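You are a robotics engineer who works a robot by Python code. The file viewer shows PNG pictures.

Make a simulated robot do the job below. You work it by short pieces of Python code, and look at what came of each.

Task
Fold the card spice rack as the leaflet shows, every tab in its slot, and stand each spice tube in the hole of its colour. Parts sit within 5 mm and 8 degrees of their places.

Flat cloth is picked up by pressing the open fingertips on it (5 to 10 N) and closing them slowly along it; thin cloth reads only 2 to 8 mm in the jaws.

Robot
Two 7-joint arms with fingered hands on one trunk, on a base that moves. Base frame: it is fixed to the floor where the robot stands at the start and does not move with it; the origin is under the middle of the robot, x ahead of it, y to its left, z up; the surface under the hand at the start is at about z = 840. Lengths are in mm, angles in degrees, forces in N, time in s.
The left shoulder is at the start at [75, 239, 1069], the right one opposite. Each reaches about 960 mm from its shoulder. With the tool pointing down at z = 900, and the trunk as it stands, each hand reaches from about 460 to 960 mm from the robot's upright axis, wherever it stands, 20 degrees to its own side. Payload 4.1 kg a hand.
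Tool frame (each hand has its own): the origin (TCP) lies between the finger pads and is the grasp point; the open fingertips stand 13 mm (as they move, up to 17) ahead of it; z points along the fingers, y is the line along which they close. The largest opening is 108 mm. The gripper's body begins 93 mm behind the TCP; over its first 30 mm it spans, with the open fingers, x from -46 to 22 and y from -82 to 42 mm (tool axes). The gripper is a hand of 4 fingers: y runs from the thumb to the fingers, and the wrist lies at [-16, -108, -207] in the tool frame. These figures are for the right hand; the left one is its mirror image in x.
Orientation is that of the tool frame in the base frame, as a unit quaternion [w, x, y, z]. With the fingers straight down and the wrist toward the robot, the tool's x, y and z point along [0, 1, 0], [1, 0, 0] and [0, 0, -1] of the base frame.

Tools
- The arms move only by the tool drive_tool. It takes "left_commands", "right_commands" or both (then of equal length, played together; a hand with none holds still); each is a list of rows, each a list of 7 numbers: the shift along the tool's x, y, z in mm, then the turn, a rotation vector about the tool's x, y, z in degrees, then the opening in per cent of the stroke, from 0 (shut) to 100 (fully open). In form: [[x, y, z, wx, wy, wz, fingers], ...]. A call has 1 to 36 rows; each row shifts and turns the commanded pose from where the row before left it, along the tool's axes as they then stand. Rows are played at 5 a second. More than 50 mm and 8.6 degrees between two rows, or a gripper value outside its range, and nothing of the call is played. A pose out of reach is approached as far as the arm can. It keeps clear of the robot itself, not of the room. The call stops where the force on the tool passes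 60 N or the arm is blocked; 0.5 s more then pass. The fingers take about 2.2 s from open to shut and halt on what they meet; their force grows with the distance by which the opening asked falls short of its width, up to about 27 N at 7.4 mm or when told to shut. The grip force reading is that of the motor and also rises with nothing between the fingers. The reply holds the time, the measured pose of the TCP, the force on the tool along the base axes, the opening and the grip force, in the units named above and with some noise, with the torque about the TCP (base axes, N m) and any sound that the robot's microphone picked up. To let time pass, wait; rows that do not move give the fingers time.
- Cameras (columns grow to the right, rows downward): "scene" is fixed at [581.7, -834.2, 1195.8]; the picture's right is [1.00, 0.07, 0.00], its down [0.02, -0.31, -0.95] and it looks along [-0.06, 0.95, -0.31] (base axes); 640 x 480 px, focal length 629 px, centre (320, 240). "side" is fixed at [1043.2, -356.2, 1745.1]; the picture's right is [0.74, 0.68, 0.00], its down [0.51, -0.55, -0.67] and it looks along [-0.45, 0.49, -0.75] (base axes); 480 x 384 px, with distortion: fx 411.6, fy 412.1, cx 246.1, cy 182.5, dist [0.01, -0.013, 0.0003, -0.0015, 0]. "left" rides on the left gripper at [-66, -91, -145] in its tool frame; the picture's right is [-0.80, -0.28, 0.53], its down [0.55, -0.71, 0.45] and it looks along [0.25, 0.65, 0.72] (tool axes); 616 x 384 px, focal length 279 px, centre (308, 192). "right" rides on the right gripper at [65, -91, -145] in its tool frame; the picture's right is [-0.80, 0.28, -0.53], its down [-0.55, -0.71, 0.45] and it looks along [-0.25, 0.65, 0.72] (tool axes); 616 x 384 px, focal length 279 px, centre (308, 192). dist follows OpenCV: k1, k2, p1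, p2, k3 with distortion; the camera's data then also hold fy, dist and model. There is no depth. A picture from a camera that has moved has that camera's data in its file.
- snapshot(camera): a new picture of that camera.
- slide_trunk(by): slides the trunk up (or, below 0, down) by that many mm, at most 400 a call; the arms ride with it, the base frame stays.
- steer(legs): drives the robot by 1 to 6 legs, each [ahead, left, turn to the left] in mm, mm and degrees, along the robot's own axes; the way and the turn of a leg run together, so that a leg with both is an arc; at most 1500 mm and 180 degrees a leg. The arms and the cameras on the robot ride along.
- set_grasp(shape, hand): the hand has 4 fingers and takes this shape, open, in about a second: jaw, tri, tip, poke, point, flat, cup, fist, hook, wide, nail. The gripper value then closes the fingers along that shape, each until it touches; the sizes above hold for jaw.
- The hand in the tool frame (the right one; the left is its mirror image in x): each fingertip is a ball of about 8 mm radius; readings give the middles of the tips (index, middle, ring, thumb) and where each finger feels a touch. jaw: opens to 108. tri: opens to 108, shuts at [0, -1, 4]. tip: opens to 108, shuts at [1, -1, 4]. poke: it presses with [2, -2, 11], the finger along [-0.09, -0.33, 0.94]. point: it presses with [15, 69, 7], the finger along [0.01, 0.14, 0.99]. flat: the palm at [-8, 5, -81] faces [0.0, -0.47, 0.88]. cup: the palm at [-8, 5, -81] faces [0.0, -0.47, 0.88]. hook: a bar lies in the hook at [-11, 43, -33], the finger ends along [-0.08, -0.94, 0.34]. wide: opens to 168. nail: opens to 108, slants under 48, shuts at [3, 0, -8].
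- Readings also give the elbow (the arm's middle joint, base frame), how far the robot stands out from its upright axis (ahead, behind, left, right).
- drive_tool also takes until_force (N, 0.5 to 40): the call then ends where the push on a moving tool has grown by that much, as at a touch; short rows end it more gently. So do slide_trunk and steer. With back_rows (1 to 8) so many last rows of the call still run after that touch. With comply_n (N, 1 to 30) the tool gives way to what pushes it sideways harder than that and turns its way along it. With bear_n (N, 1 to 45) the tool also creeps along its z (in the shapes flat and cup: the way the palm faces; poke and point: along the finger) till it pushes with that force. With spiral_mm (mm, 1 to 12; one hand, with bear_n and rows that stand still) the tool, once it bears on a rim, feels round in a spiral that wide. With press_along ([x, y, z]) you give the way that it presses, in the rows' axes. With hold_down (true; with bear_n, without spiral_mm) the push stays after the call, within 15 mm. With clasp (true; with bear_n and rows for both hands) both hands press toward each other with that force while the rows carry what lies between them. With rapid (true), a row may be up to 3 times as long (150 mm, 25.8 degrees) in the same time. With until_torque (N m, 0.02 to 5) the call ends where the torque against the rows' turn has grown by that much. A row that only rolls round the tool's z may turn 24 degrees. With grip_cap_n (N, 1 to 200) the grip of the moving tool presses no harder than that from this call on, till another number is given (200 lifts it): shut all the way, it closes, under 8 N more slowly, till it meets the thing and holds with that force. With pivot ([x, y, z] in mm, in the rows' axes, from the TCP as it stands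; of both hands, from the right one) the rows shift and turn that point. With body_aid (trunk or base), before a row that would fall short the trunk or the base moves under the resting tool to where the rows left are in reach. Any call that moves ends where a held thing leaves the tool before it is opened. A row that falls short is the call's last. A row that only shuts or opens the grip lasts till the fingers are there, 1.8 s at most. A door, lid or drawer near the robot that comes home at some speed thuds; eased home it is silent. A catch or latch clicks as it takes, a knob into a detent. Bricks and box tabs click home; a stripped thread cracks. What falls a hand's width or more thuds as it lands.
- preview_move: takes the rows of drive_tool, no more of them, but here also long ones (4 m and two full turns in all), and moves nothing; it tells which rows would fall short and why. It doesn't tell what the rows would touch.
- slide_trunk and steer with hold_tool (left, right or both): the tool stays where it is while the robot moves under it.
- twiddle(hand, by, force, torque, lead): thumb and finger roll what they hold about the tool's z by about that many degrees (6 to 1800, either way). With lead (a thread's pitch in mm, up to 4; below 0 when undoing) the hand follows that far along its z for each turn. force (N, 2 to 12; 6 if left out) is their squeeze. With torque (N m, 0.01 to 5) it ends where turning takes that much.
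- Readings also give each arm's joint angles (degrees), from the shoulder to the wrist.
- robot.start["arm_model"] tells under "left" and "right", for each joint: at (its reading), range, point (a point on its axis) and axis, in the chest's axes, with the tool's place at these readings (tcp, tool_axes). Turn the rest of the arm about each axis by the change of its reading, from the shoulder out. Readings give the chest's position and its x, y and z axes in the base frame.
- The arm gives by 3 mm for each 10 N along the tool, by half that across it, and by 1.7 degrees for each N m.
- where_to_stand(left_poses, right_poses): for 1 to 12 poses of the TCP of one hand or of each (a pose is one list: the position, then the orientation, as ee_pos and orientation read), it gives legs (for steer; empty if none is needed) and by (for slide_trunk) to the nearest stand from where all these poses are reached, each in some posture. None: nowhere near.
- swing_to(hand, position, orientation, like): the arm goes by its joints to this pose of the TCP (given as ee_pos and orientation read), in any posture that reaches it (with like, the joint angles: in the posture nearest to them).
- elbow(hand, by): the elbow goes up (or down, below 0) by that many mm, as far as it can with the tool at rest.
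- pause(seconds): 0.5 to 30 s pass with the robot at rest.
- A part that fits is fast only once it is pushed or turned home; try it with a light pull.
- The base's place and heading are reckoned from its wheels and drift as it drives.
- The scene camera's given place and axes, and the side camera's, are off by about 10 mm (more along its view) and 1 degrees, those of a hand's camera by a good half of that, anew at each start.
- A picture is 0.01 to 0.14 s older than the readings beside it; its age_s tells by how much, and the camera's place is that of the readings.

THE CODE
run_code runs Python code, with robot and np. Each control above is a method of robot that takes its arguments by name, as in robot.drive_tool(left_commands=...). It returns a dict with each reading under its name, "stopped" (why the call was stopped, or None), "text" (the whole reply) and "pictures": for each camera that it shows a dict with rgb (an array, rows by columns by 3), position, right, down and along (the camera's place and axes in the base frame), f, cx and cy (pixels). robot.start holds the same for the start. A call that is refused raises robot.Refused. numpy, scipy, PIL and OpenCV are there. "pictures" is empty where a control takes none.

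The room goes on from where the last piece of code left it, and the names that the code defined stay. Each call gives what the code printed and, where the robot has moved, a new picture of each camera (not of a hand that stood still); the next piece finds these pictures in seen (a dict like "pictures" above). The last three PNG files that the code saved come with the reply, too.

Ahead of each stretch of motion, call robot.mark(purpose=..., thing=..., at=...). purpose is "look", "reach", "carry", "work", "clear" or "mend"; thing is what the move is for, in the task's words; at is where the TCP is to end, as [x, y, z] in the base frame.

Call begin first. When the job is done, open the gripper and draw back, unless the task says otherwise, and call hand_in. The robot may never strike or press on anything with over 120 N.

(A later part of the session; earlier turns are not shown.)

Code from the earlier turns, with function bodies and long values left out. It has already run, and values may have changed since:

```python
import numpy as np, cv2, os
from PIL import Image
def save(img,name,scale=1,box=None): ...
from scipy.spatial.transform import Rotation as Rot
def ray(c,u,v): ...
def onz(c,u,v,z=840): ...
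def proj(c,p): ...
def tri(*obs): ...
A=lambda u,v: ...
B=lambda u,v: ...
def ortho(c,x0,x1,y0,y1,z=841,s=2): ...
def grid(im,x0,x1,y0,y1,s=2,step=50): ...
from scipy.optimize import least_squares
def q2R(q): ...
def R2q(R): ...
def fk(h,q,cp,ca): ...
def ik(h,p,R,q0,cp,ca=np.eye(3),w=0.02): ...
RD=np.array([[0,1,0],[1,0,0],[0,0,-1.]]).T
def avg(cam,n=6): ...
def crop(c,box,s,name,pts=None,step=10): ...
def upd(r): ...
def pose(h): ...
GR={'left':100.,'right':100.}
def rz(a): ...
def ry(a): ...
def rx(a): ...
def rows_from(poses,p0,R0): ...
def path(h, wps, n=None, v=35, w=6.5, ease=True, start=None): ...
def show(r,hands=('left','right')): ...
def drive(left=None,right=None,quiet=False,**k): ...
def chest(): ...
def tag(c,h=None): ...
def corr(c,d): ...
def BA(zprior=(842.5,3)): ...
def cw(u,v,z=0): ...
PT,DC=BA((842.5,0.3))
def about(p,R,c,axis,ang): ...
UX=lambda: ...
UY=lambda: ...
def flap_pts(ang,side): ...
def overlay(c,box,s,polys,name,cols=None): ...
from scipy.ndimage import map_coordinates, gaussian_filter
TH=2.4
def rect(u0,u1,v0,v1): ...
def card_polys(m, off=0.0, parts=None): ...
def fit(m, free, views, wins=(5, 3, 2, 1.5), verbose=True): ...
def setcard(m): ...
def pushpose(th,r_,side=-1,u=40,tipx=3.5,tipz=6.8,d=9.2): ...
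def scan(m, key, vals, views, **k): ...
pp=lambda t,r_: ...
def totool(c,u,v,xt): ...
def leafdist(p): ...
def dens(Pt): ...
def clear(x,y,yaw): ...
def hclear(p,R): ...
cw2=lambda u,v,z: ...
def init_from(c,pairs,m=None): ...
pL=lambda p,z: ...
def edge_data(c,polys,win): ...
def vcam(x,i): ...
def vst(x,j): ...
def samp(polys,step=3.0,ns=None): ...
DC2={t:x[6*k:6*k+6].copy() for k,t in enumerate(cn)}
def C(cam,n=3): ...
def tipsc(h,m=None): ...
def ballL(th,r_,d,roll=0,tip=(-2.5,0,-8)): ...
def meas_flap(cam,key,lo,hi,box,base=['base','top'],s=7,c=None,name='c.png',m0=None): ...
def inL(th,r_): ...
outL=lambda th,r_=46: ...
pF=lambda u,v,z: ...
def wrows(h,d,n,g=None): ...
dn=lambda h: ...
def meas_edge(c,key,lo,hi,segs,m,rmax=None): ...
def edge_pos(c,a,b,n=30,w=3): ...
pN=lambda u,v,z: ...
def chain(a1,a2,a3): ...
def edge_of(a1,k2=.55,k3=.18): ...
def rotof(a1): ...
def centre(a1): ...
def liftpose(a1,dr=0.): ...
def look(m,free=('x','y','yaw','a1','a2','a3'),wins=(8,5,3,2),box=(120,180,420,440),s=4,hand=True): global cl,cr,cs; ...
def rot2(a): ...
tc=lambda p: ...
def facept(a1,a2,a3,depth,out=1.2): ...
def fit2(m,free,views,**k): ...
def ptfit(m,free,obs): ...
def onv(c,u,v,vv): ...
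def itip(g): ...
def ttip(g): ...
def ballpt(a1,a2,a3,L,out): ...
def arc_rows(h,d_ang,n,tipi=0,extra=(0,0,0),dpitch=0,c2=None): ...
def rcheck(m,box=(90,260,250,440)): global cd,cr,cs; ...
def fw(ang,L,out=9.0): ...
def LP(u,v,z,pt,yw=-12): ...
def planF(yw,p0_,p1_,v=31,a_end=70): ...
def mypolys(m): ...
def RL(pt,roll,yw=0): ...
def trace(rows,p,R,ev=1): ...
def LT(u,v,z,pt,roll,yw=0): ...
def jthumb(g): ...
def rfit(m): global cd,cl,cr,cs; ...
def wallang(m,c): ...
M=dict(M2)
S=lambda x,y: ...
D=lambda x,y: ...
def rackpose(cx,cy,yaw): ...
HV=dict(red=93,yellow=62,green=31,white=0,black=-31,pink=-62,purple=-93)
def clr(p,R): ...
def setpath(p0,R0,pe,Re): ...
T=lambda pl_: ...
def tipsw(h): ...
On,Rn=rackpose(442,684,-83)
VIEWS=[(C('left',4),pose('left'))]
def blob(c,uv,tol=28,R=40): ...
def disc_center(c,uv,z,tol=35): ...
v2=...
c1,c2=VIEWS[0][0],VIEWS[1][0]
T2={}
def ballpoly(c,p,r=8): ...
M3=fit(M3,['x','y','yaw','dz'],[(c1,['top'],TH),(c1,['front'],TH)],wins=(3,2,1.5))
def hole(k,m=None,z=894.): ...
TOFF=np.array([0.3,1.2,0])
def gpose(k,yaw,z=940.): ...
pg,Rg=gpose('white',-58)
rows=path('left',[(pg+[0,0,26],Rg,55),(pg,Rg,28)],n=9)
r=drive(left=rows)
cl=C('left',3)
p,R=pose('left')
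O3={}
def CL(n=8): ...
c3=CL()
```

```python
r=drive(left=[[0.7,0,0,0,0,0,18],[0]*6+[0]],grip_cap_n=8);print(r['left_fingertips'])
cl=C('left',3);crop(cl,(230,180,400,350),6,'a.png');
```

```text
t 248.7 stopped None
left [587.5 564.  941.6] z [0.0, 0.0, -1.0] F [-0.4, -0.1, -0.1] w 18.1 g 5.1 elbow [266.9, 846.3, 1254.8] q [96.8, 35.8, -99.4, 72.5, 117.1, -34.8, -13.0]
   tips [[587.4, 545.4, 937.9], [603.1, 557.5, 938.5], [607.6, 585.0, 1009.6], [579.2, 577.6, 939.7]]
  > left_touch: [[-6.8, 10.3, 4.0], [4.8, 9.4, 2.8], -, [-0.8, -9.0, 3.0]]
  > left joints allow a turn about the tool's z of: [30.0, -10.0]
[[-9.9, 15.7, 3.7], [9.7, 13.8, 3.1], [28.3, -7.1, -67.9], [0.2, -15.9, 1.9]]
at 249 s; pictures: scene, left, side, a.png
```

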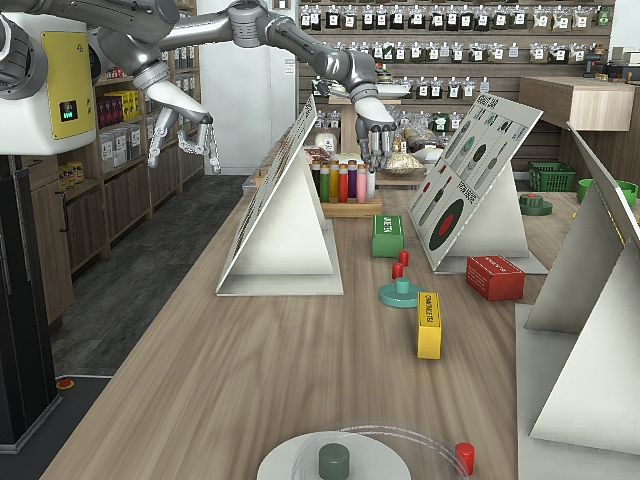

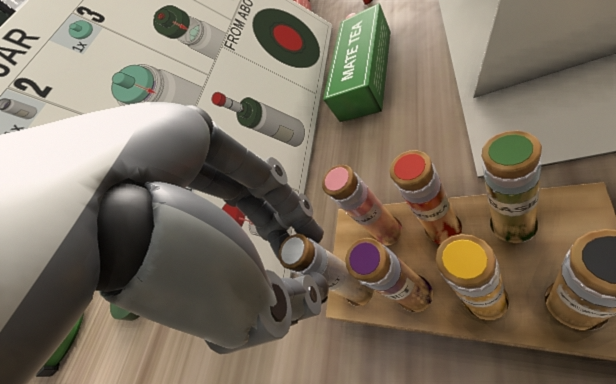

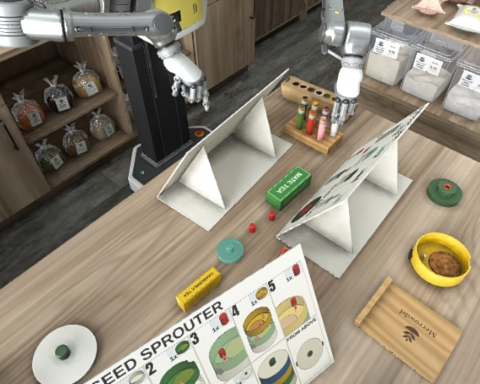

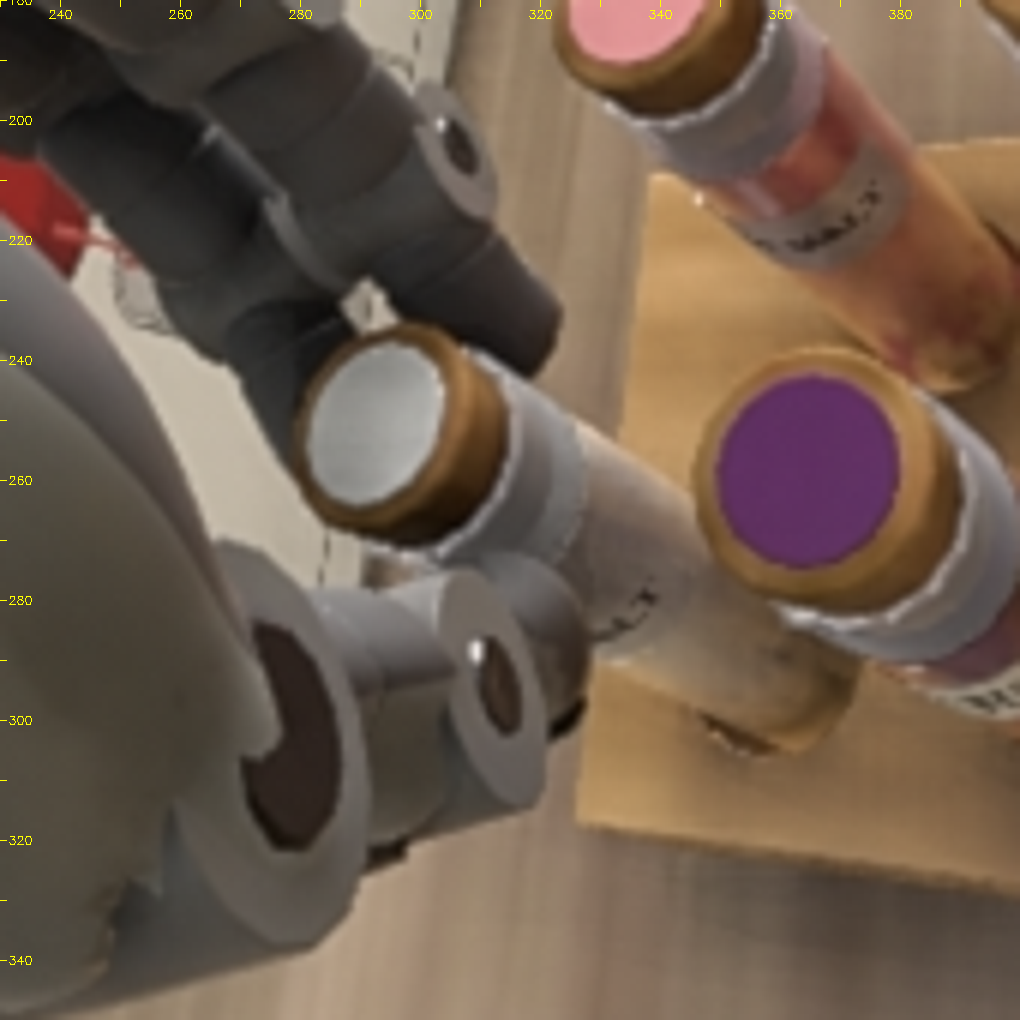

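```python
CG=cl
def carry(k,yaw,via,zh=1005.,off=(-1,0.0,0)):
    pl,Rl=pose('left');y0=np.degrees(np.arctan2(Rl[1,1],Rl[0,1]));Rh=rz(yaw)@RD
    ph=np.r_[hole(k)[:2],zh]-Rh@np.array(off,float)
    w=[(pl+[0,0,14],Rl,0),(pl+[0,0,32],Rl,0)]
    n=len(via)
    for i,v in enumerate(via): w.append((np.array(v,float),rz(y0+(yaw-y0)*(i+1)/(n+0.6))@RD,0))
    w.append((ph,Rh,0))
    rows=path('left',w,v=24,w=6)
    p,R=pl,Rl;d=[]
    for rw in rows:
        p=p+R@rw[:3];R=R@Rot.from_rotvec(np.radians(rw[3:6])).as_matrix()
        d.append((round(p[2]),round(min([np.linalg.norm(p[:2]-t[:2]) for kk,t in T2.items() if kk!=k]+[999])-20),round(min(leafdist(p+R@h) for h in HT))))
    print(d);pv=robot.preview_move(left_commands=rows)['text'].split('\n')[0];print(len(rows),pv)
    return rows,ph,pv.startswith('every')
HT=np.array([[x,y,z] for x in(-22,40) for y,z in[(26,10),(38,-20),(48,-42),(42,-90),(-40,-30),(-55,-60)]]+[[-66,-91,-145],[-80,-105,-165],[16,-108,-207]])
rows,ph,ok=carry('white',-80,[(583,592,998),(540,632,1012),(475,668,1014)])
if ok:
    robot.mark(purpose='carry',thing='white spice tube',at=np.r_[hole('white')[:2],938].tolist())
    r=drive(left=rows);print(r['left_fingertips'])
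    cl=C('left',4);cd=C('side',4);cs=C('scene',4)
    overlay(cl,(260,200,460,350),6,card_polys(M3,TH,['top']),'a.png',[(255,0,0)]);crop(cd,(270,30,370,130),9,'b.png');crop(cs,(290,90,370,190),9,'c.png');
```

```text
[(953, 21, 143), (967, 21, 143), (981, 21, 142), (993, 24, 143), (1001, 29, 145), (1007, 35, 142), (1011, 45, 140), (1013, 58, 141), (1013, 69, 144), (1014, 78, 149), (1014, 88, 154), (1013, 94, 159), (1009, 100, 165), (1005, 106, 169)]
14 every row is in reach
t 252.0 stopped None
left [ 441.2  683.7 1003.8] z [-0.01, -0.0, -1.0] F [-0.8, -0.1, -0.5] w 14.6 g 6.3 elbow [177.7, 1004.6, 1297.7] q [95.8, 63.9, -90.7, 103.2, 125.3, -45.8, -35.2]
   tips [[433.7, 667.2, 1000.0], [451.9, 672.5, 1000.5], [467.4, 694.0, 1074.0], [439.3, 699.7, 1000.6]]
  > left_touch: [[-6.3, 10.2, 4.2], [4.8, 7.9, 3.3], -, [-0.6, -8.7, 2.8]]
  > left joints allow a turn about the tool's z of: [150.0, -20.0]
[[-10.2, 14.9, 3.9], [8.6, 12.9, 3.3], [27.2, -5.5, -70.4], [0.9, -16.1, 3.2]]
at 252 s; pictures: scene, left, side, a.png, b.png, c.png
```

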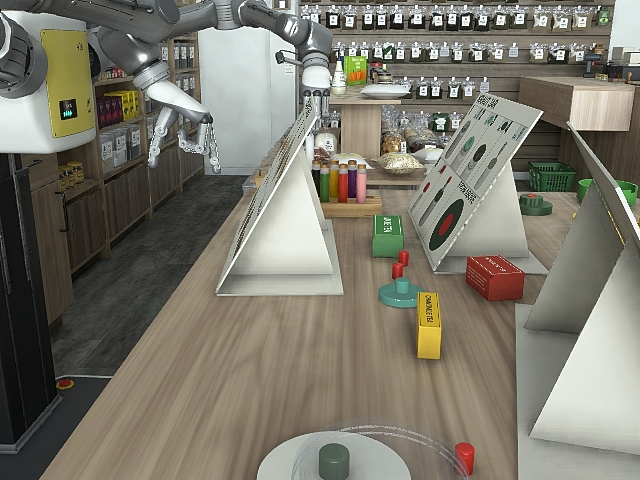

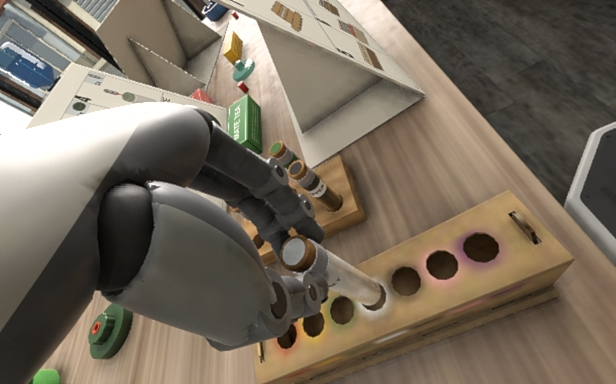

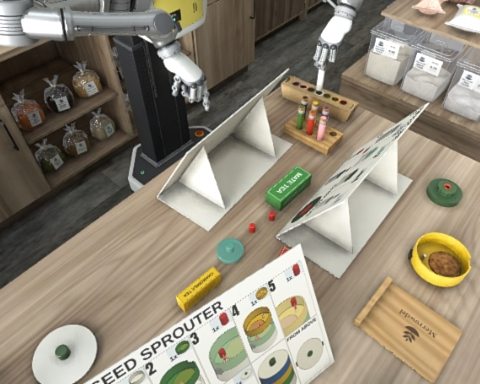

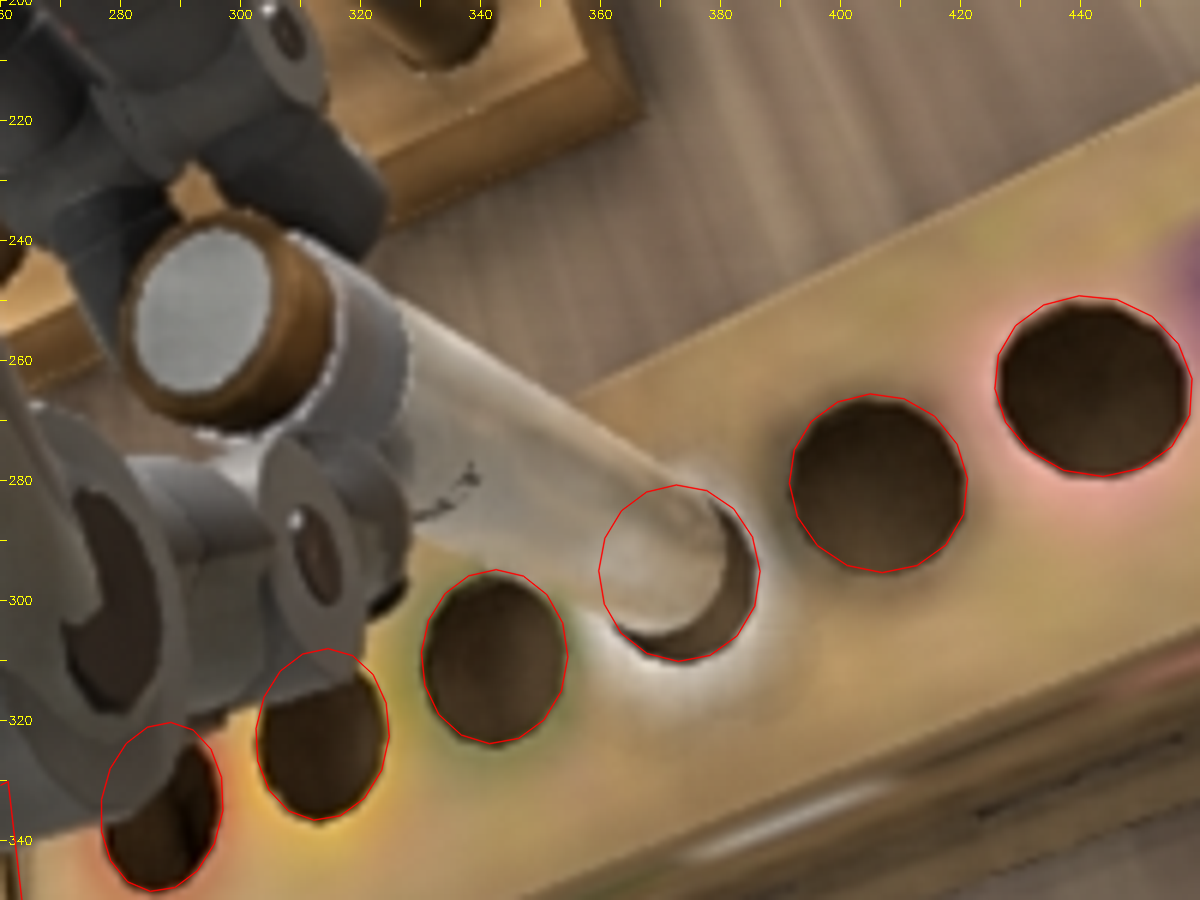

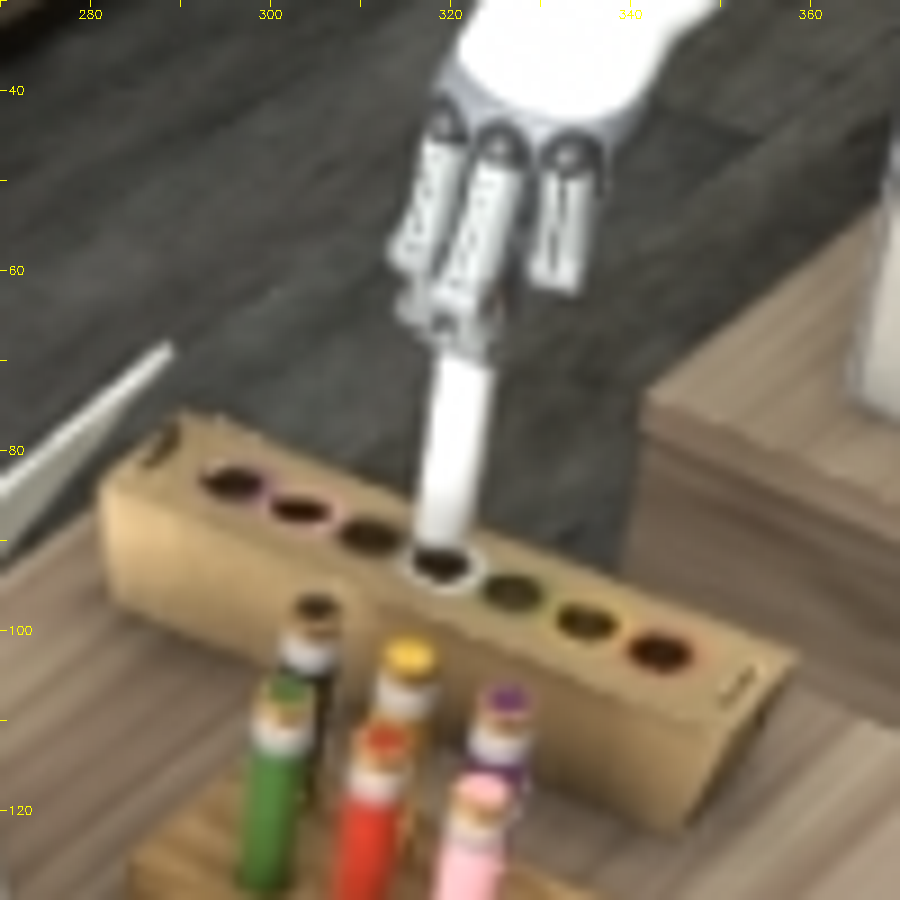

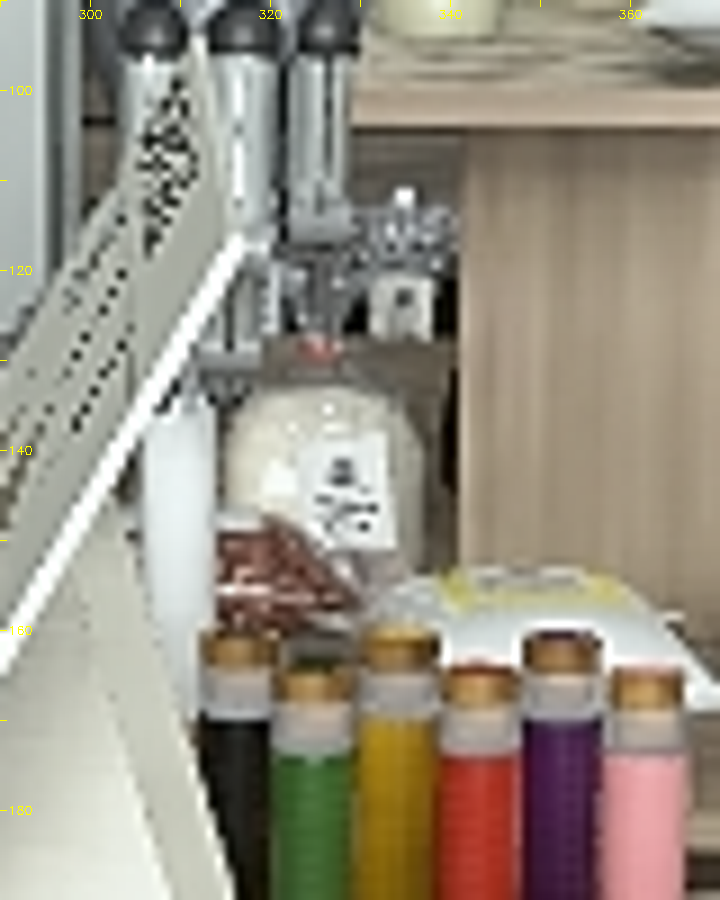

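```python
arc=np.array([(714,503),(726,540),(722,580),(700,614),(665,632),(630,627)])/6+[260,200]
def circ_from(c,uv,z,r=None):
    P_=np.array([onz(c,*q,z)[:2] for q in uv])
    f=(lambda x:np.linalg.norm(P_-x[:2],axis=1)-(x[2] if r is None else r))
    d=P_.mean(0)-np.array(c['position'])[:2];x0=P_.mean(0)-6*d/np.linalg.norm(d)
    s=least_squares(f,np.r_[x0,10] if r is None else x0);return s.x,np.abs(s.fun).max()
H=hole('white');uvh=proj(cd,H)[0];dh=np.array([270+441/9,30+565/9])-uvh;print('side offset',dh)
for zb in(902,905,908,911,914):
    x,e=circ_from(cl,arc,zb);x2,e2=circ_from(cl,arc,zb,10.)
    print(zb,x.round(1),x2.round(1),'rel hole',(x2-H[:2]).round(1),'side px',((proj(cd,np.r_[x2,zb])[0]+dh-[270,30])*9).round(0))
p,R=pose('left');top=disc_center(cl,(294,252),p[2]+9.5,tol=30);print(top,'tool',R.T@(top[0]-p))
th=np.linspace(0,2*np.pi,40)
def ring(c0,r): return np.array(c0)+r*np.c_[np.cos(th),np.sin(th),0*th]
x2,_=circ_from(cl,arc,908,10.)
a=crop(cd,(305,75,335,100),30,None)
for z in(908,):
    uv=(proj(cd,ring(np.r_[x2,z],10))+dh-[305,75])*30;cv2.polylines(a,[uv.astype(np.int32)],True,(255,0,0),1)
uv=(proj(cd,ring(H,12))+dh-[305,75])*30;cv2.polylines(a,[uv.astype(np.int32)],True,(0,255,0),1);Image.fromarray(a).save('a.png')
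```

```text
side offset [1.4 0.5]
902 [-217451.4  285198.3  358360.2] [432.1 692.8] rel hole [-9.2 10.5] side px [440. 526.]
905 [-65110.7  86281.1 107808.2] [431.1 693.7] rel hole [-10.1  11.3] side px [440. 517.]
908 [-43635.8  58237.7  72485.6] [430.1 694.5] rel hole [-11.1  12.2] side px [440. 509.]
911 [-61136.2  81088.8 101266.9] [429.2 695.3] rel hole [-12.1  13. ] side px [441. 500.]
914 [-46528.2  62014.5  77240.3] [428.2 696.2] rel hole [-13.   13.9] side px [441. 491.]
(array([ 440.5,  680.7, 1013.3]), np.float64(7.364891733144588), 444) tool [-1.3  2.8 -9.5]
at 252 s; pictures: a.png
```

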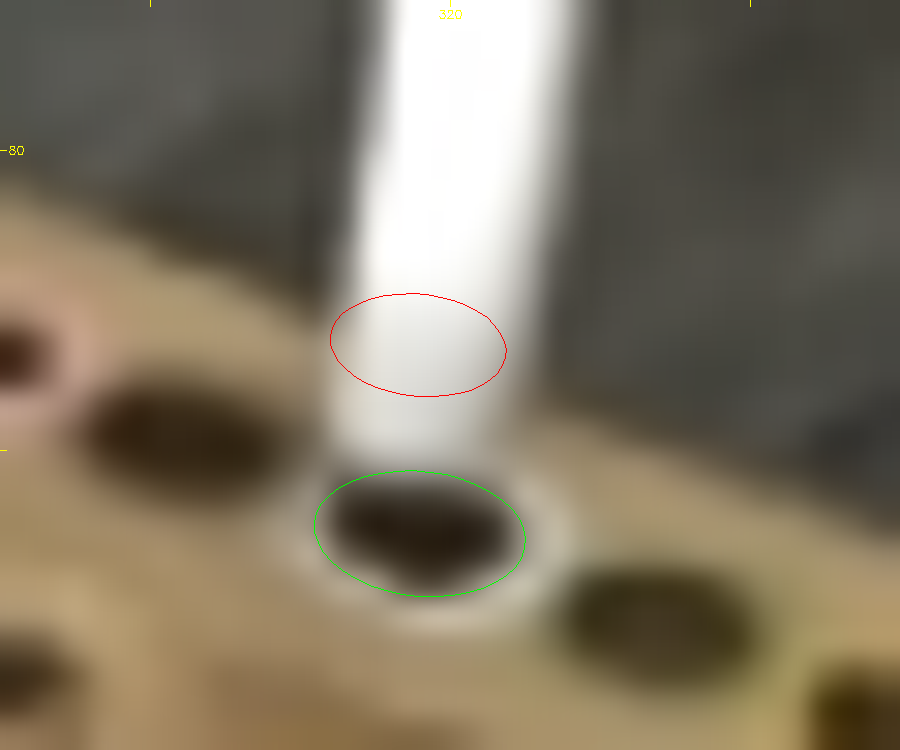

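```python
def circ_from(c,uv,z,r=None):
    P_=np.array([onz(c,*q,z)[:2] for q in uv])
    f=(lambda x:np.linalg.norm(P_-x[:2],axis=1)-(x[2] if r is None else r))
    d=P_.mean(0)-np.array(c['position'])[:2];x0=P_.mean(0)+6*d/np.linalg.norm(d)
    s=least_squares(f,np.r_[x0,10] if r is None else x0);return s.x,np.abs(s.fun).max()
for zb in(902,905,908,911,914):
    x,e=circ_from(cl,arc,zb);x2,e2=circ_from(cl,arc,zb,10.)
    print(zb,x.round(1),round(e,2),x2.round(1),'rel hole',(x2-H[:2]).round(1),'side px',((proj(cd,np.r_[x2,zb])[0]+dh-[305,75])*30).round(0))
x2,_=circ_from(cl,arc,908,10.)
a=crop(cd,(305,75,335,100),30,None)
uv=(proj(cd,ring(np.r_[x2,908],10))+dh-[305,75])*30;cv2.polylines(a,[uv.astype(np.int32)],True,(255,0,0),1)
uv=(proj(cd,ring(H,12))+dh-[305,75])*30;cv2.polylines(a,[uv.astype(np.int32)],True,(0,255,0),1);Image.fromarray(a).save('a.png')
overlay(cl,(270,220,400,330),9,[ring(np.r_[x2,908],10),ring(top[0],9.3),ring(top[0]+[0,0,-7],10),ring(H,12)],'b.png');
```

```text
902 [441.2 680.9  10.9] 0.14 [440.5 681.8] rel hole [-0.7 -0.5] side px [421. 475.]
905 [440.2 681.7  10.7] 0.14 [439.6 682.5] rel hole [-1.6  0.2] side px [422. 447.]
908 [439.2 682.6  10.6] 0.13 [438.8 683.2] rel hole [-2.5  0.9] side px [423. 419.]
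911 [438.3 683.5  10.5] 0.13 [437.9 683.9] rel hole [-3.3  1.6] side px [424. 391.]
914 [437.3 684.3  10.3] 0.13 [437.  684.6] rel hole [-4.2  2.3] side px [424. 363.]
at 252 s; pictures: a.png, b.png
```

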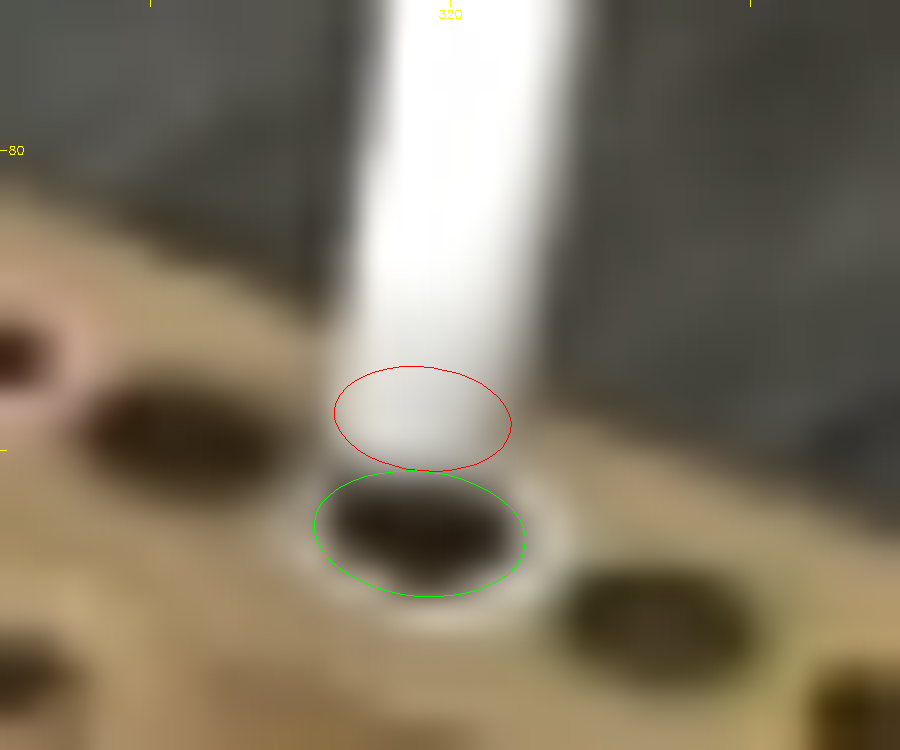

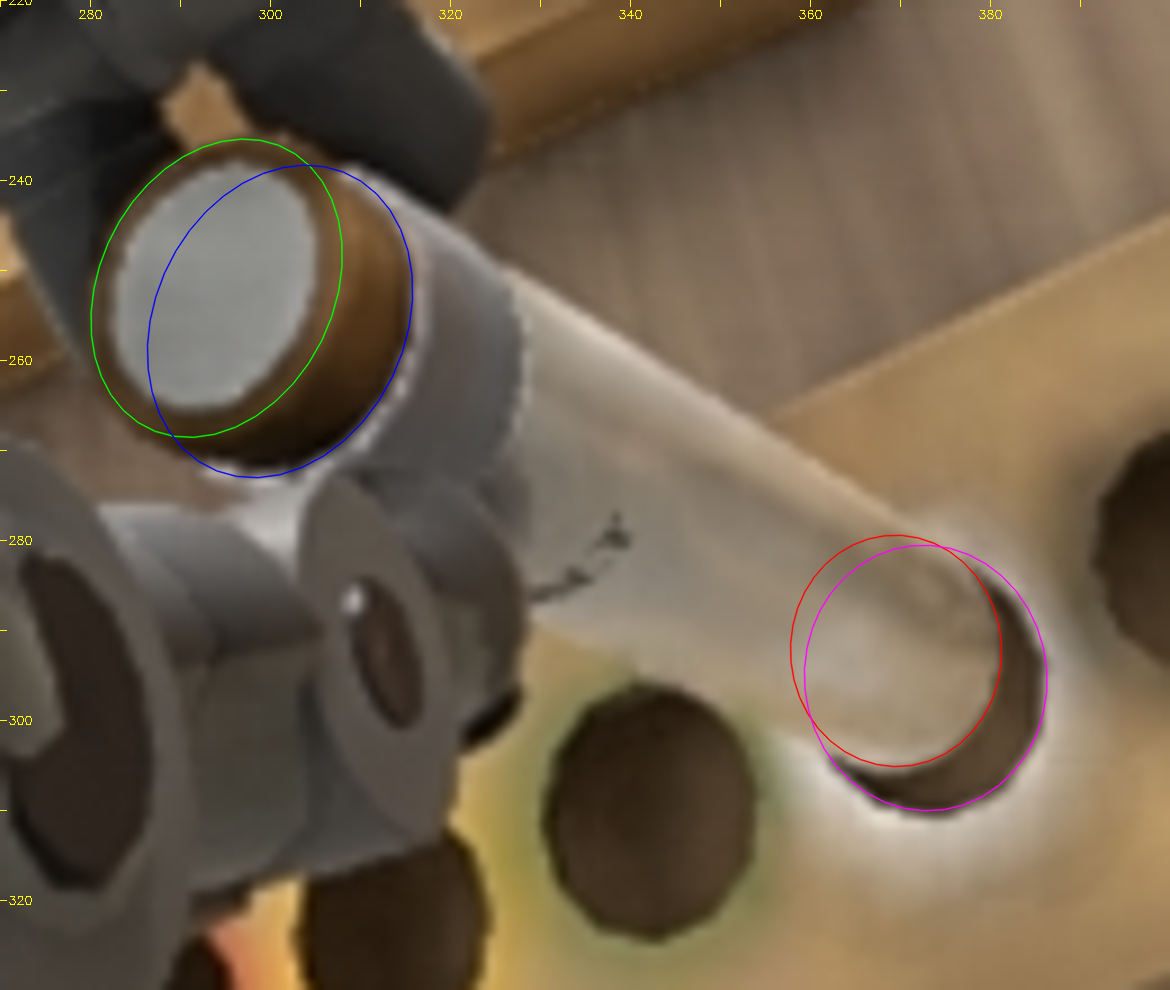

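```python
def insert(d,depth):
    d=np.array([d[0],d[1],0.])
    rows=wrows('left',d*0.6+[0,0,-2],1,0)+wrows('left',d*0.4+[0,0,-3],1,0)
    n=int(round((depth-5-3)/5));rows+=wrows('left',[0,0,-(depth-5-3)/n],n,0)+wrows('left',[0,0,-1.5],4,0)+[[0]*6+[0]]
    r=drive(left=rows,until_force=2.5);print(r['left_fingertips']);return r
r=insert([1.9,0],64.6)
cl=C('left',4);cd=C('side',3)
overlay(cl,(260,170,520,370),5,card_polys(M3,TH,['top']),'a.png',[(255,0,0)]);crop(cd,(270,40,370,130),9,'b.png');
```

```text
t 256.2 stopped stopped in row 18 (left hand): the force on the tool changed by as much as was asked; the commanded pose now lies on the row's line, as far along as the tool got
left [443.4 683.3 940. ] z [-0.01, -0.0, -1.0] F [0.8, -0.3, 0.4] w 15.0 g 5.5 elbow [189.3, 1001.4, 1265.3] q [90.9, 61.3, -93.0, 102.4, 121.9, -40.6, -36.8]
   tips [[435.9, 666.9, 936.2], [455.0, 672.0, 936.3], [469.8, 693.5, 1010.2], [441.5, 699.3, 936.8]]
  > left_touch: [[-6.7, 9.8, 4.5], [4.8, 8.5, 4.0], -, [-0.3, -8.9, 2.8]]
  > left joints allow a turn about the tool's z of: [160.0, -20.0]
  > stopped in row 18 (left hand): the force on the tool changed by as much as was asked; the commanded pose now lies on the row's line, as far along as the tool got
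[[-10.2, 14.9, 3.9], [9.5, 13.1, 3.6], [27.2, -5.5, -70.4], [0.9, -16.1, 3.2]]
at 256 s; pictures: scene, left, side, a.png, b.png
```

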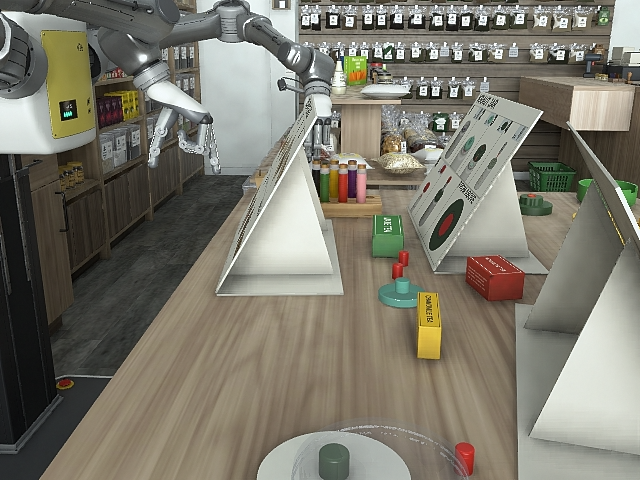

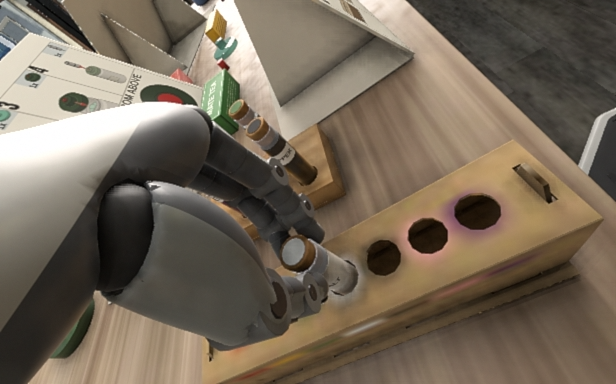

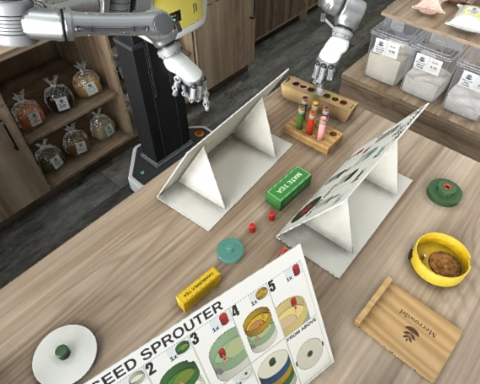

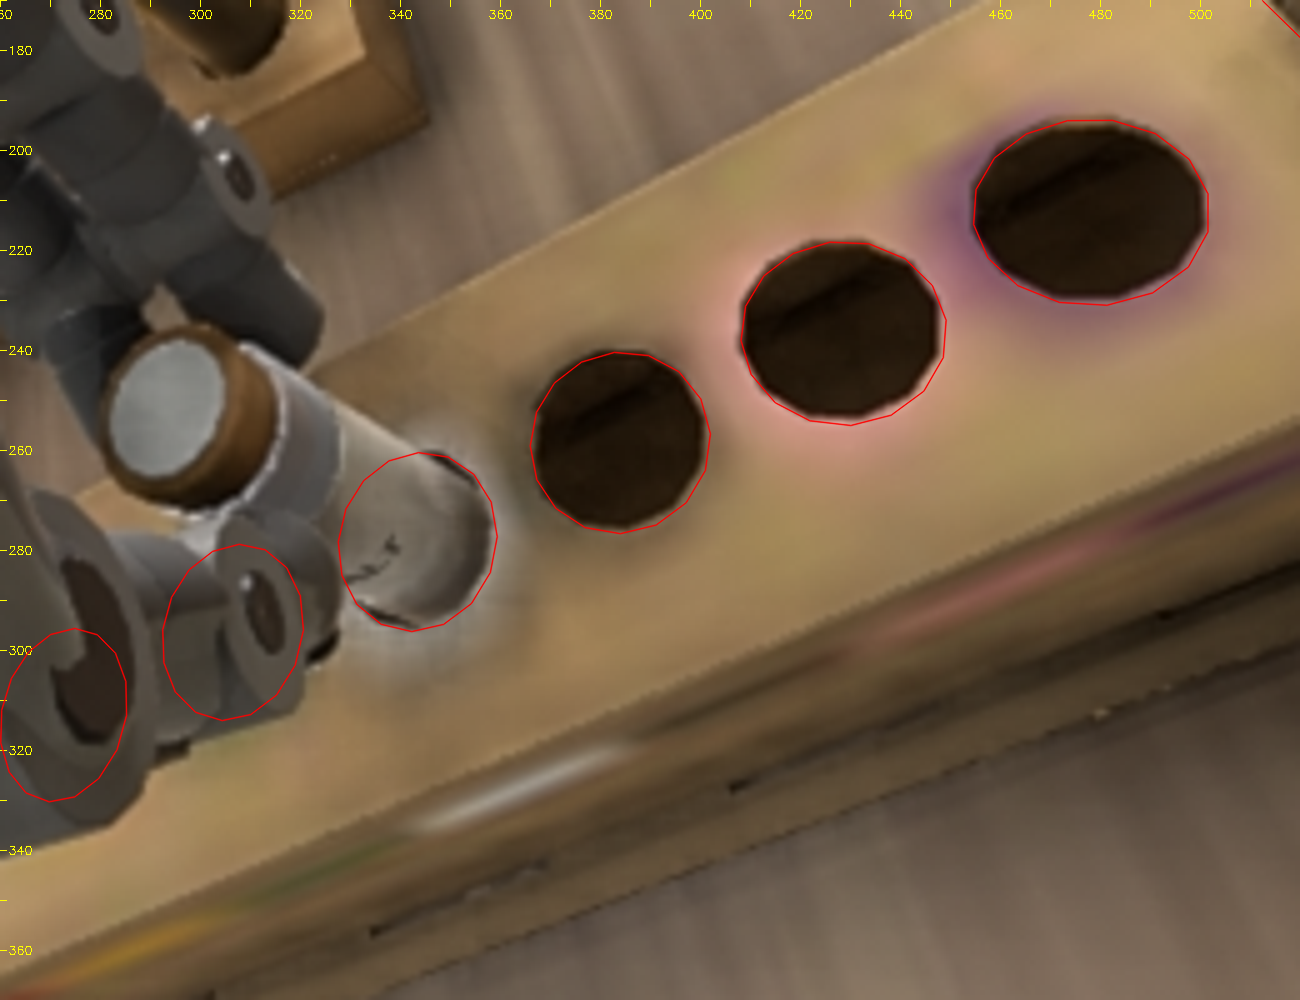

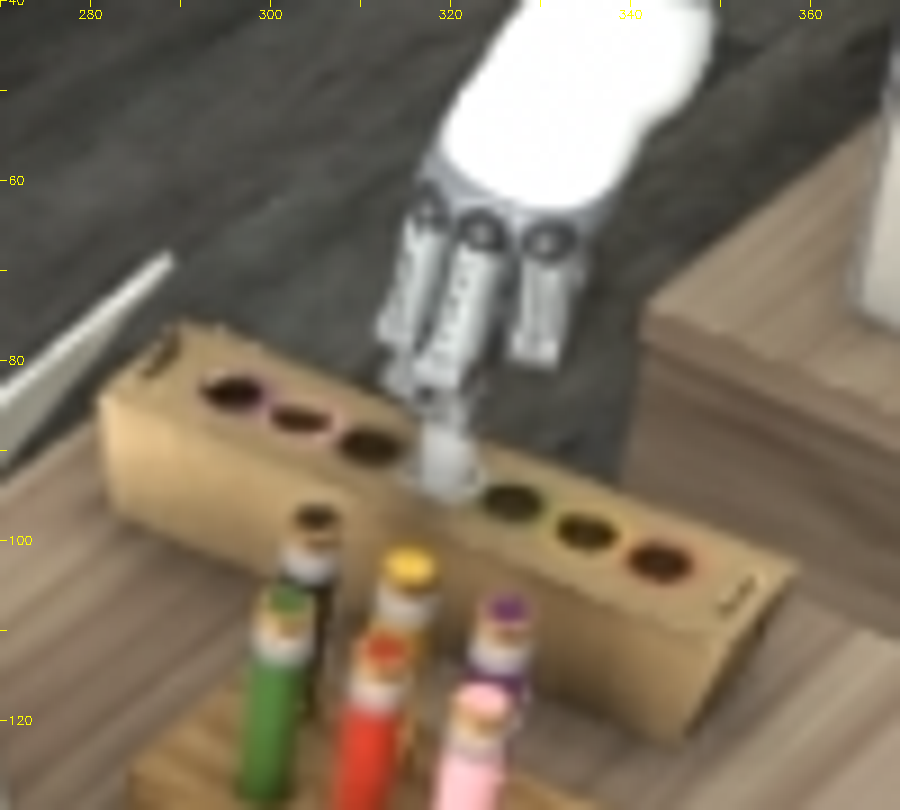

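```python
for k in O3: T2[k]=(T2[k]+2*O3[k])/3
T2['black']=T2['black']+[0,1.1,0];PLACED={'white':hole('white')};T2.pop('white')
TOFF=np.array([-1,2.4,0])
def goto(k,yaw,via=None,run=True):
    pl,Rl=pose('left');pg,Rg=gpose(k,yaw);y0=np.degrees(np.arctan2(Rl[1,1],Rl[0,1]));d=pg-pl;d[2]=0;e=d/np.linalg.norm(d)
    Ry=lambda s:rz(y0+(yaw-y0)*s)@RD
    w=[(pl+[0,0,14],Rl,28),(pl+2*e+[0,0,30],Rl,28),(pl+18*e+[0,0,44],Ry(.12),28)]
    w+=[((pl+d/2+[0,0,52]) if via is None else np.array(via,float),Ry(.55),28),(pg-16*e+[0,0,43],Ry(.95),28),(pg-1.5*e+[0,0,29],Rg,28),(pg+[0,0,14],Rg,28),(pg,Rg,28)]
    GR['left']=28;rows=path('left',w,v=22,w=6);p,R=pl,Rl;dd=[]
    allt=[t for t in T2.values()]+list(PLACED.values());tips=np.array([[-8.6,22,4],[8.6,22,4],[1,-22,2],[-9,28,-16],[10,30,-16],[2,-30,-18],[28,25,-30]])
    for rw in rows:
        p=p+R@rw[:3];R=R@Rot.from_rotvec(np.radians(rw[3:6])).as_matrix();t=p+tips@R.T
        c=min(np.hypot(np.maximum(np.linalg.norm(t[:,:2]-a[:2],axis=1)-10.4,0),np.maximum(t[:,2]-950.5,0)).min() for a in allt)-8
        dd.append((round(c),round(min(leafdist(p+R@h) for h in HT))))
    pv=robot.preview_move(left_commands=rows)['text'].split('\n')[0];print(dd,len(rows),pv)
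    if not(run and pv.startswith('every')): return None
    robot.mark(purpose='clear',thing='spice tube in the rack',at=pl.tolist());r=drive(left=[[0]*6+[28]],quiet=True)
    if r['stopped']: print(r['stopped'])
    robot.mark(purpose='reach',thing=k+' spice tube',at=pg.tolist());r=drive(left=rows)
    return intool(k)
def intool(k):
    global cl
    cl=C('left',3);p,R=pose('left');uv=proj(cl,T2[k])[0];ctr,rad,n=disc_center(cl,uv,950.3,tol=30)
    pc_=np.array(cl['position'])-R@CAMT;t=R.T@(ctr-pc_);print(k,'top',ctr.round(1),round(rad,1),'in tool',t.round(1),(R.T@(ctr-p)).round(1),'camT',(R.T@(np.array(cl['position'])-p)).round(1))
    crop(cl,(220,150,460,370),4,'a.png',pts=[uv]);return t
p,R=pose('left');cts=[R_.T@(np.array(c['position'])-p_) for c,(p_,R_) in VIEWS]+[R.T@(np.array(cl['position'])-p)];CAMT=np.mean(cts,0);print(np.round(cts,1),CAMT)
t=goto('pink',-92)
```

```text
[[ -62.9  -74.8 -128.5]
 [ -65.1  -74.6 -131.5]
 [ -62.7  -76.4 -130.7]
 [ -63.5  -75.  -129. ]] [ -63.5  -75.2 -129.9]
[(4, 174), (8, 172), (18, 166), (25, 154), (31, 142), (43, 128), (37, 112), (30, 99), (29, 88), (28, 81), (26, 80), (22, 83), (16, 90), (6, 98), (3, 105), (3, 110)] 16 every row is in reach
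t 261.9 stopped None
left [572.7 520.9 940.4] z [0.0, -0.0, -1.0] F [0.7, 0.3, -0.1] w 30.3 g 0.1 elbow [282.5, 779.8, 1197.1] q [89.9, 23.2, -78.0, 47.1, 125.8, -65.2, -59.1]
   tips [[562.5, 498.6, 936.2], [581.5, 498.1, 936.5], [599.7, 528.3, 1000.7], [574.2, 544.3, 937.2]]
  > left joints allow a turn about the tool's z of: [0.0, -60.0]
pink top [568.8 516.2 950.3] 7.6 in tool [-3.6  4.7 -9.5] [-3.7  4.9 -9.9] camT [ -63.7  -75.  -130.3]
at 262 s; pictures: scene, left, side, a.png
```

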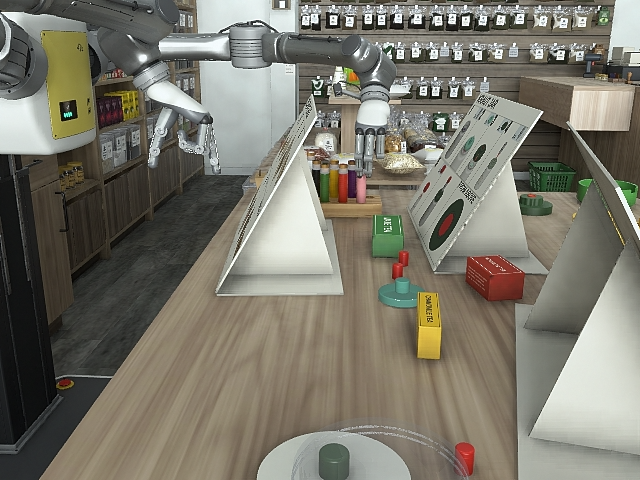

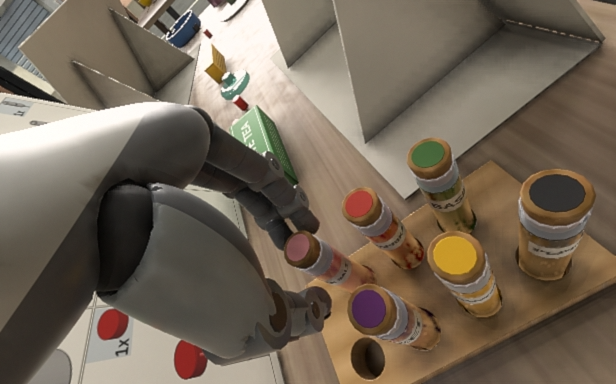

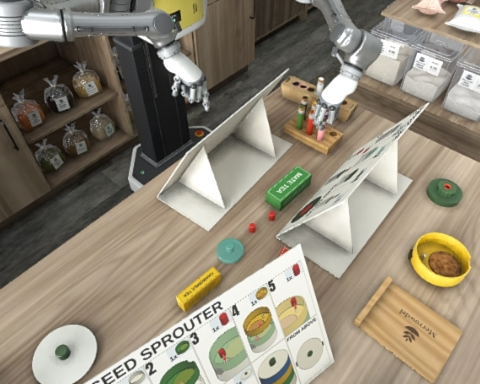

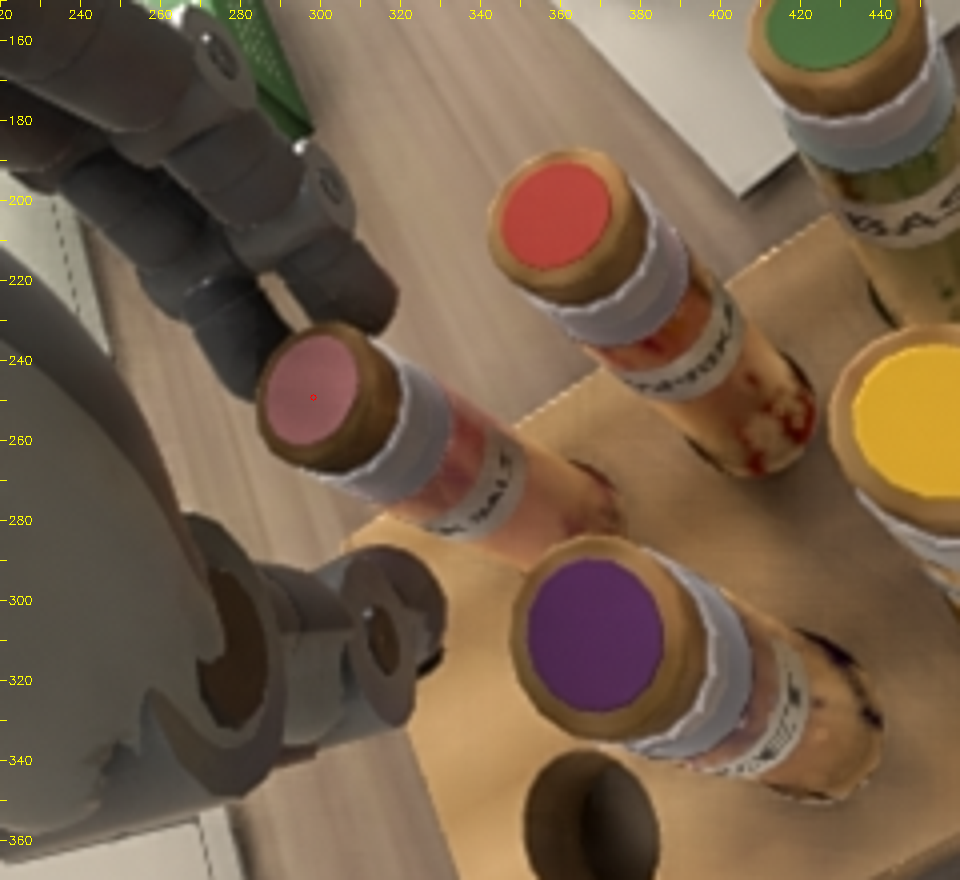

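```python
def camR(c): return np.array([c['right'],c['down'],c['along']]).T
CAMR=Rot.from_matrix([R_.T@camR(c) for c,(p_,R_) in VIEWS]+[pose('left')[1].T@camR(cl)]).mean().as_matrix()
pose_r=pose
def pose(h):
    if h!='left': return pose_r(h)
    c=C('left',1);R=camR(c)@CAMR.T;p=np.array(c['position'])-R@CAMT;p2,R2=pose_r(h)
    return (2*p+p2)/3,Rot.from_matrix([R,R,R2]).mean().as_matrix()
def grip(k,t):
    d=(t-TOFF)*[1,1,0]
    r=drive(left=[[d[0]*.6,d[1]*.6,0,0,0,0,26],[d[0]*.4,d[1]*.4,0,0,0,0,21],[0]*6+[0]],grip_cap_n=8)
    return r['stopped'] is None and sum(x is not None for x in r.get('left_touch',[]))>=3
def fitrack(c):
    global M3
    m=fit(M3,['x','y','yaw'],[(c,['top'],TH)],wins=(3,2,1.5),verbose=False);print('rack',np.round([m['x'],m['y'],m['yaw']],1));return m
LEN=106.3;RT=10.4
def hover(k):
    global cl,cd,MH
    cl=C('left',4);cd=C('side',3);MH=fitrack(cl);p,R=pose('left');zt=p[2]+9.8;zb=zt-LEN
    top=disc_center(cl,(294,252),zt,tol=30);H=hole(k,MH)
    im=gaussian_filter(cl['rgb'].astype(float),(0.5,0.5,0));S_=lambda P_:np.stack([map_coordinates(im[...,j],[proj(cl,P_)[:,1]-.5,proj(cl,P_)[:,0]-.5],order=1) for j in range(3)],-1)
    cp=np.array(cl['position']);best=[]
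    for dx in np.arange(-6,6.1,.4):
        for dy in np.arange(-6,6.1,.4):
            b=np.r_[top[0][:2]+[dx,dy],zb];e=cp[:2]-b[:2];a0=np.arctan2(e[1],e[0]);an=a0+np.radians(np.linspace(-80,80,25));u=np.c_[np.cos(an),np.sin(an),0*an]
            g=np.linalg.norm(S_(b+(RT-.7)*u)-S_(b+(RT+.7)*u),axis=1);best.append((np.sqrt(g).mean(),b[0],b[1]))
    best.sort(reverse=True);b=np.r_[best[0][1:],zb]
    print('top',top[0].round(1),round(top[1],1),'bottom',b.round(1),round(best[0][0],1),'hole',H.round(1),'need',(H-b)[:2].round(1),'top-bottom',(top[0]-b)[:2].round(1))
    a=crop(cl,(330,255,410,330),12,None);a2=overlay(cl,(330,255,410,330),12,[ring(b,RT),ring(np.r_[H[:2],893],12)],None);Image.fromarray(np.hstack([a,a2])).save('a.png')
    return H-b,b,top[0]
def take(k,t,yaw,via):
    if not grip(k,t): print('grip?');return
    rows,ph,ok=carry(k,yaw,via,off=(-1.5,0.5,0))
    if not ok: return
    robot.mark(purpose='carry',thing=k+' spice tube',at=np.r_[hole(k)[:2],939].tolist())
    r=drive(left=rows);T2.pop(k);return hover(k)
hv=take('pink',t,-80,[(580,548,992),(572,598,1006),(510,622,1012),(425,632,1014),(387,660,1011)])
```

```text
t 263.7 stopped None
left [567.6 519.5 939.5] z [0.0, -0.0, -1.0] F [0.1, 0.2, 0.4] w 11.9 g 5.0 elbow [276.0, 780.7, 1199.1] q [89.8, 24.0, -78.4, 49.2, 125.6, -64.3, -58.1]
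   tips [[558.0, 504.0, 934.7], [576.1, 507.5, 935.9], [594.6, 526.9, 999.8], [568.4, 535.4, 936.3]]
  > left_touch: [[-7.3, 10.5, 3.2], [3.6, 8.4, 4.5], -, [-1.3, -10.2, 3.3]]
  > left joints allow a turn about the tool's z of: [10.0, -60.0]
[(951, 21, 104), (966, 21, 97), (979, 24, 94), (989, 19, 103), (996, 13, 111), (1002, 15, 120), (1006, 24, 128), (1009, 27, 126), (1011, 37, 120), (1012, 41, 117), (1013, 48, 115), (1014, 47, 115), (1014, 54, 118), (1014, 65, 124), (1013, 82, 137), (1012, 99, 150), (1010, 112, 162), (1005, 123, 173)]
18 every row is in reach
t 268.6 stopped None
left [ 381.1  676.6 1006.9] z [-0.0, -0.0, -1.0] F [-0.4, 0.4, -0.2] w 11.9 g 8.1 elbow [149.5, 1024.3, 1312.0] q [99.1, 69.4, -93.8, 117.1, 119.9, -40.4, -26.4]
   tips [[374.1, 658.9, 1002.6], [392.7, 668.5, 1003.1], [407.6, 685.8, 1077.8], [378.1, 691.7, 1004.0]]
  > left_touch: [[-7.9, 11.1, 4.9], [4.4, 7.2, 4.7], -, [-2.1, -9.5, 2.8]]
  > left joints allow a turn about the tool's z of: [170.0, -20.0]
rack [437.  723.4 -83.4]
top [ 379.7  672.1 1017. ] 7.5 bottom [378.9 676.9 910.7] 9.4 hole [380.1 676.  894. ] need [ 1.2 -0.9] top-bottom [ 0.8 -4.8]
at 269 s; pictures: scene, left, side, a.png
```

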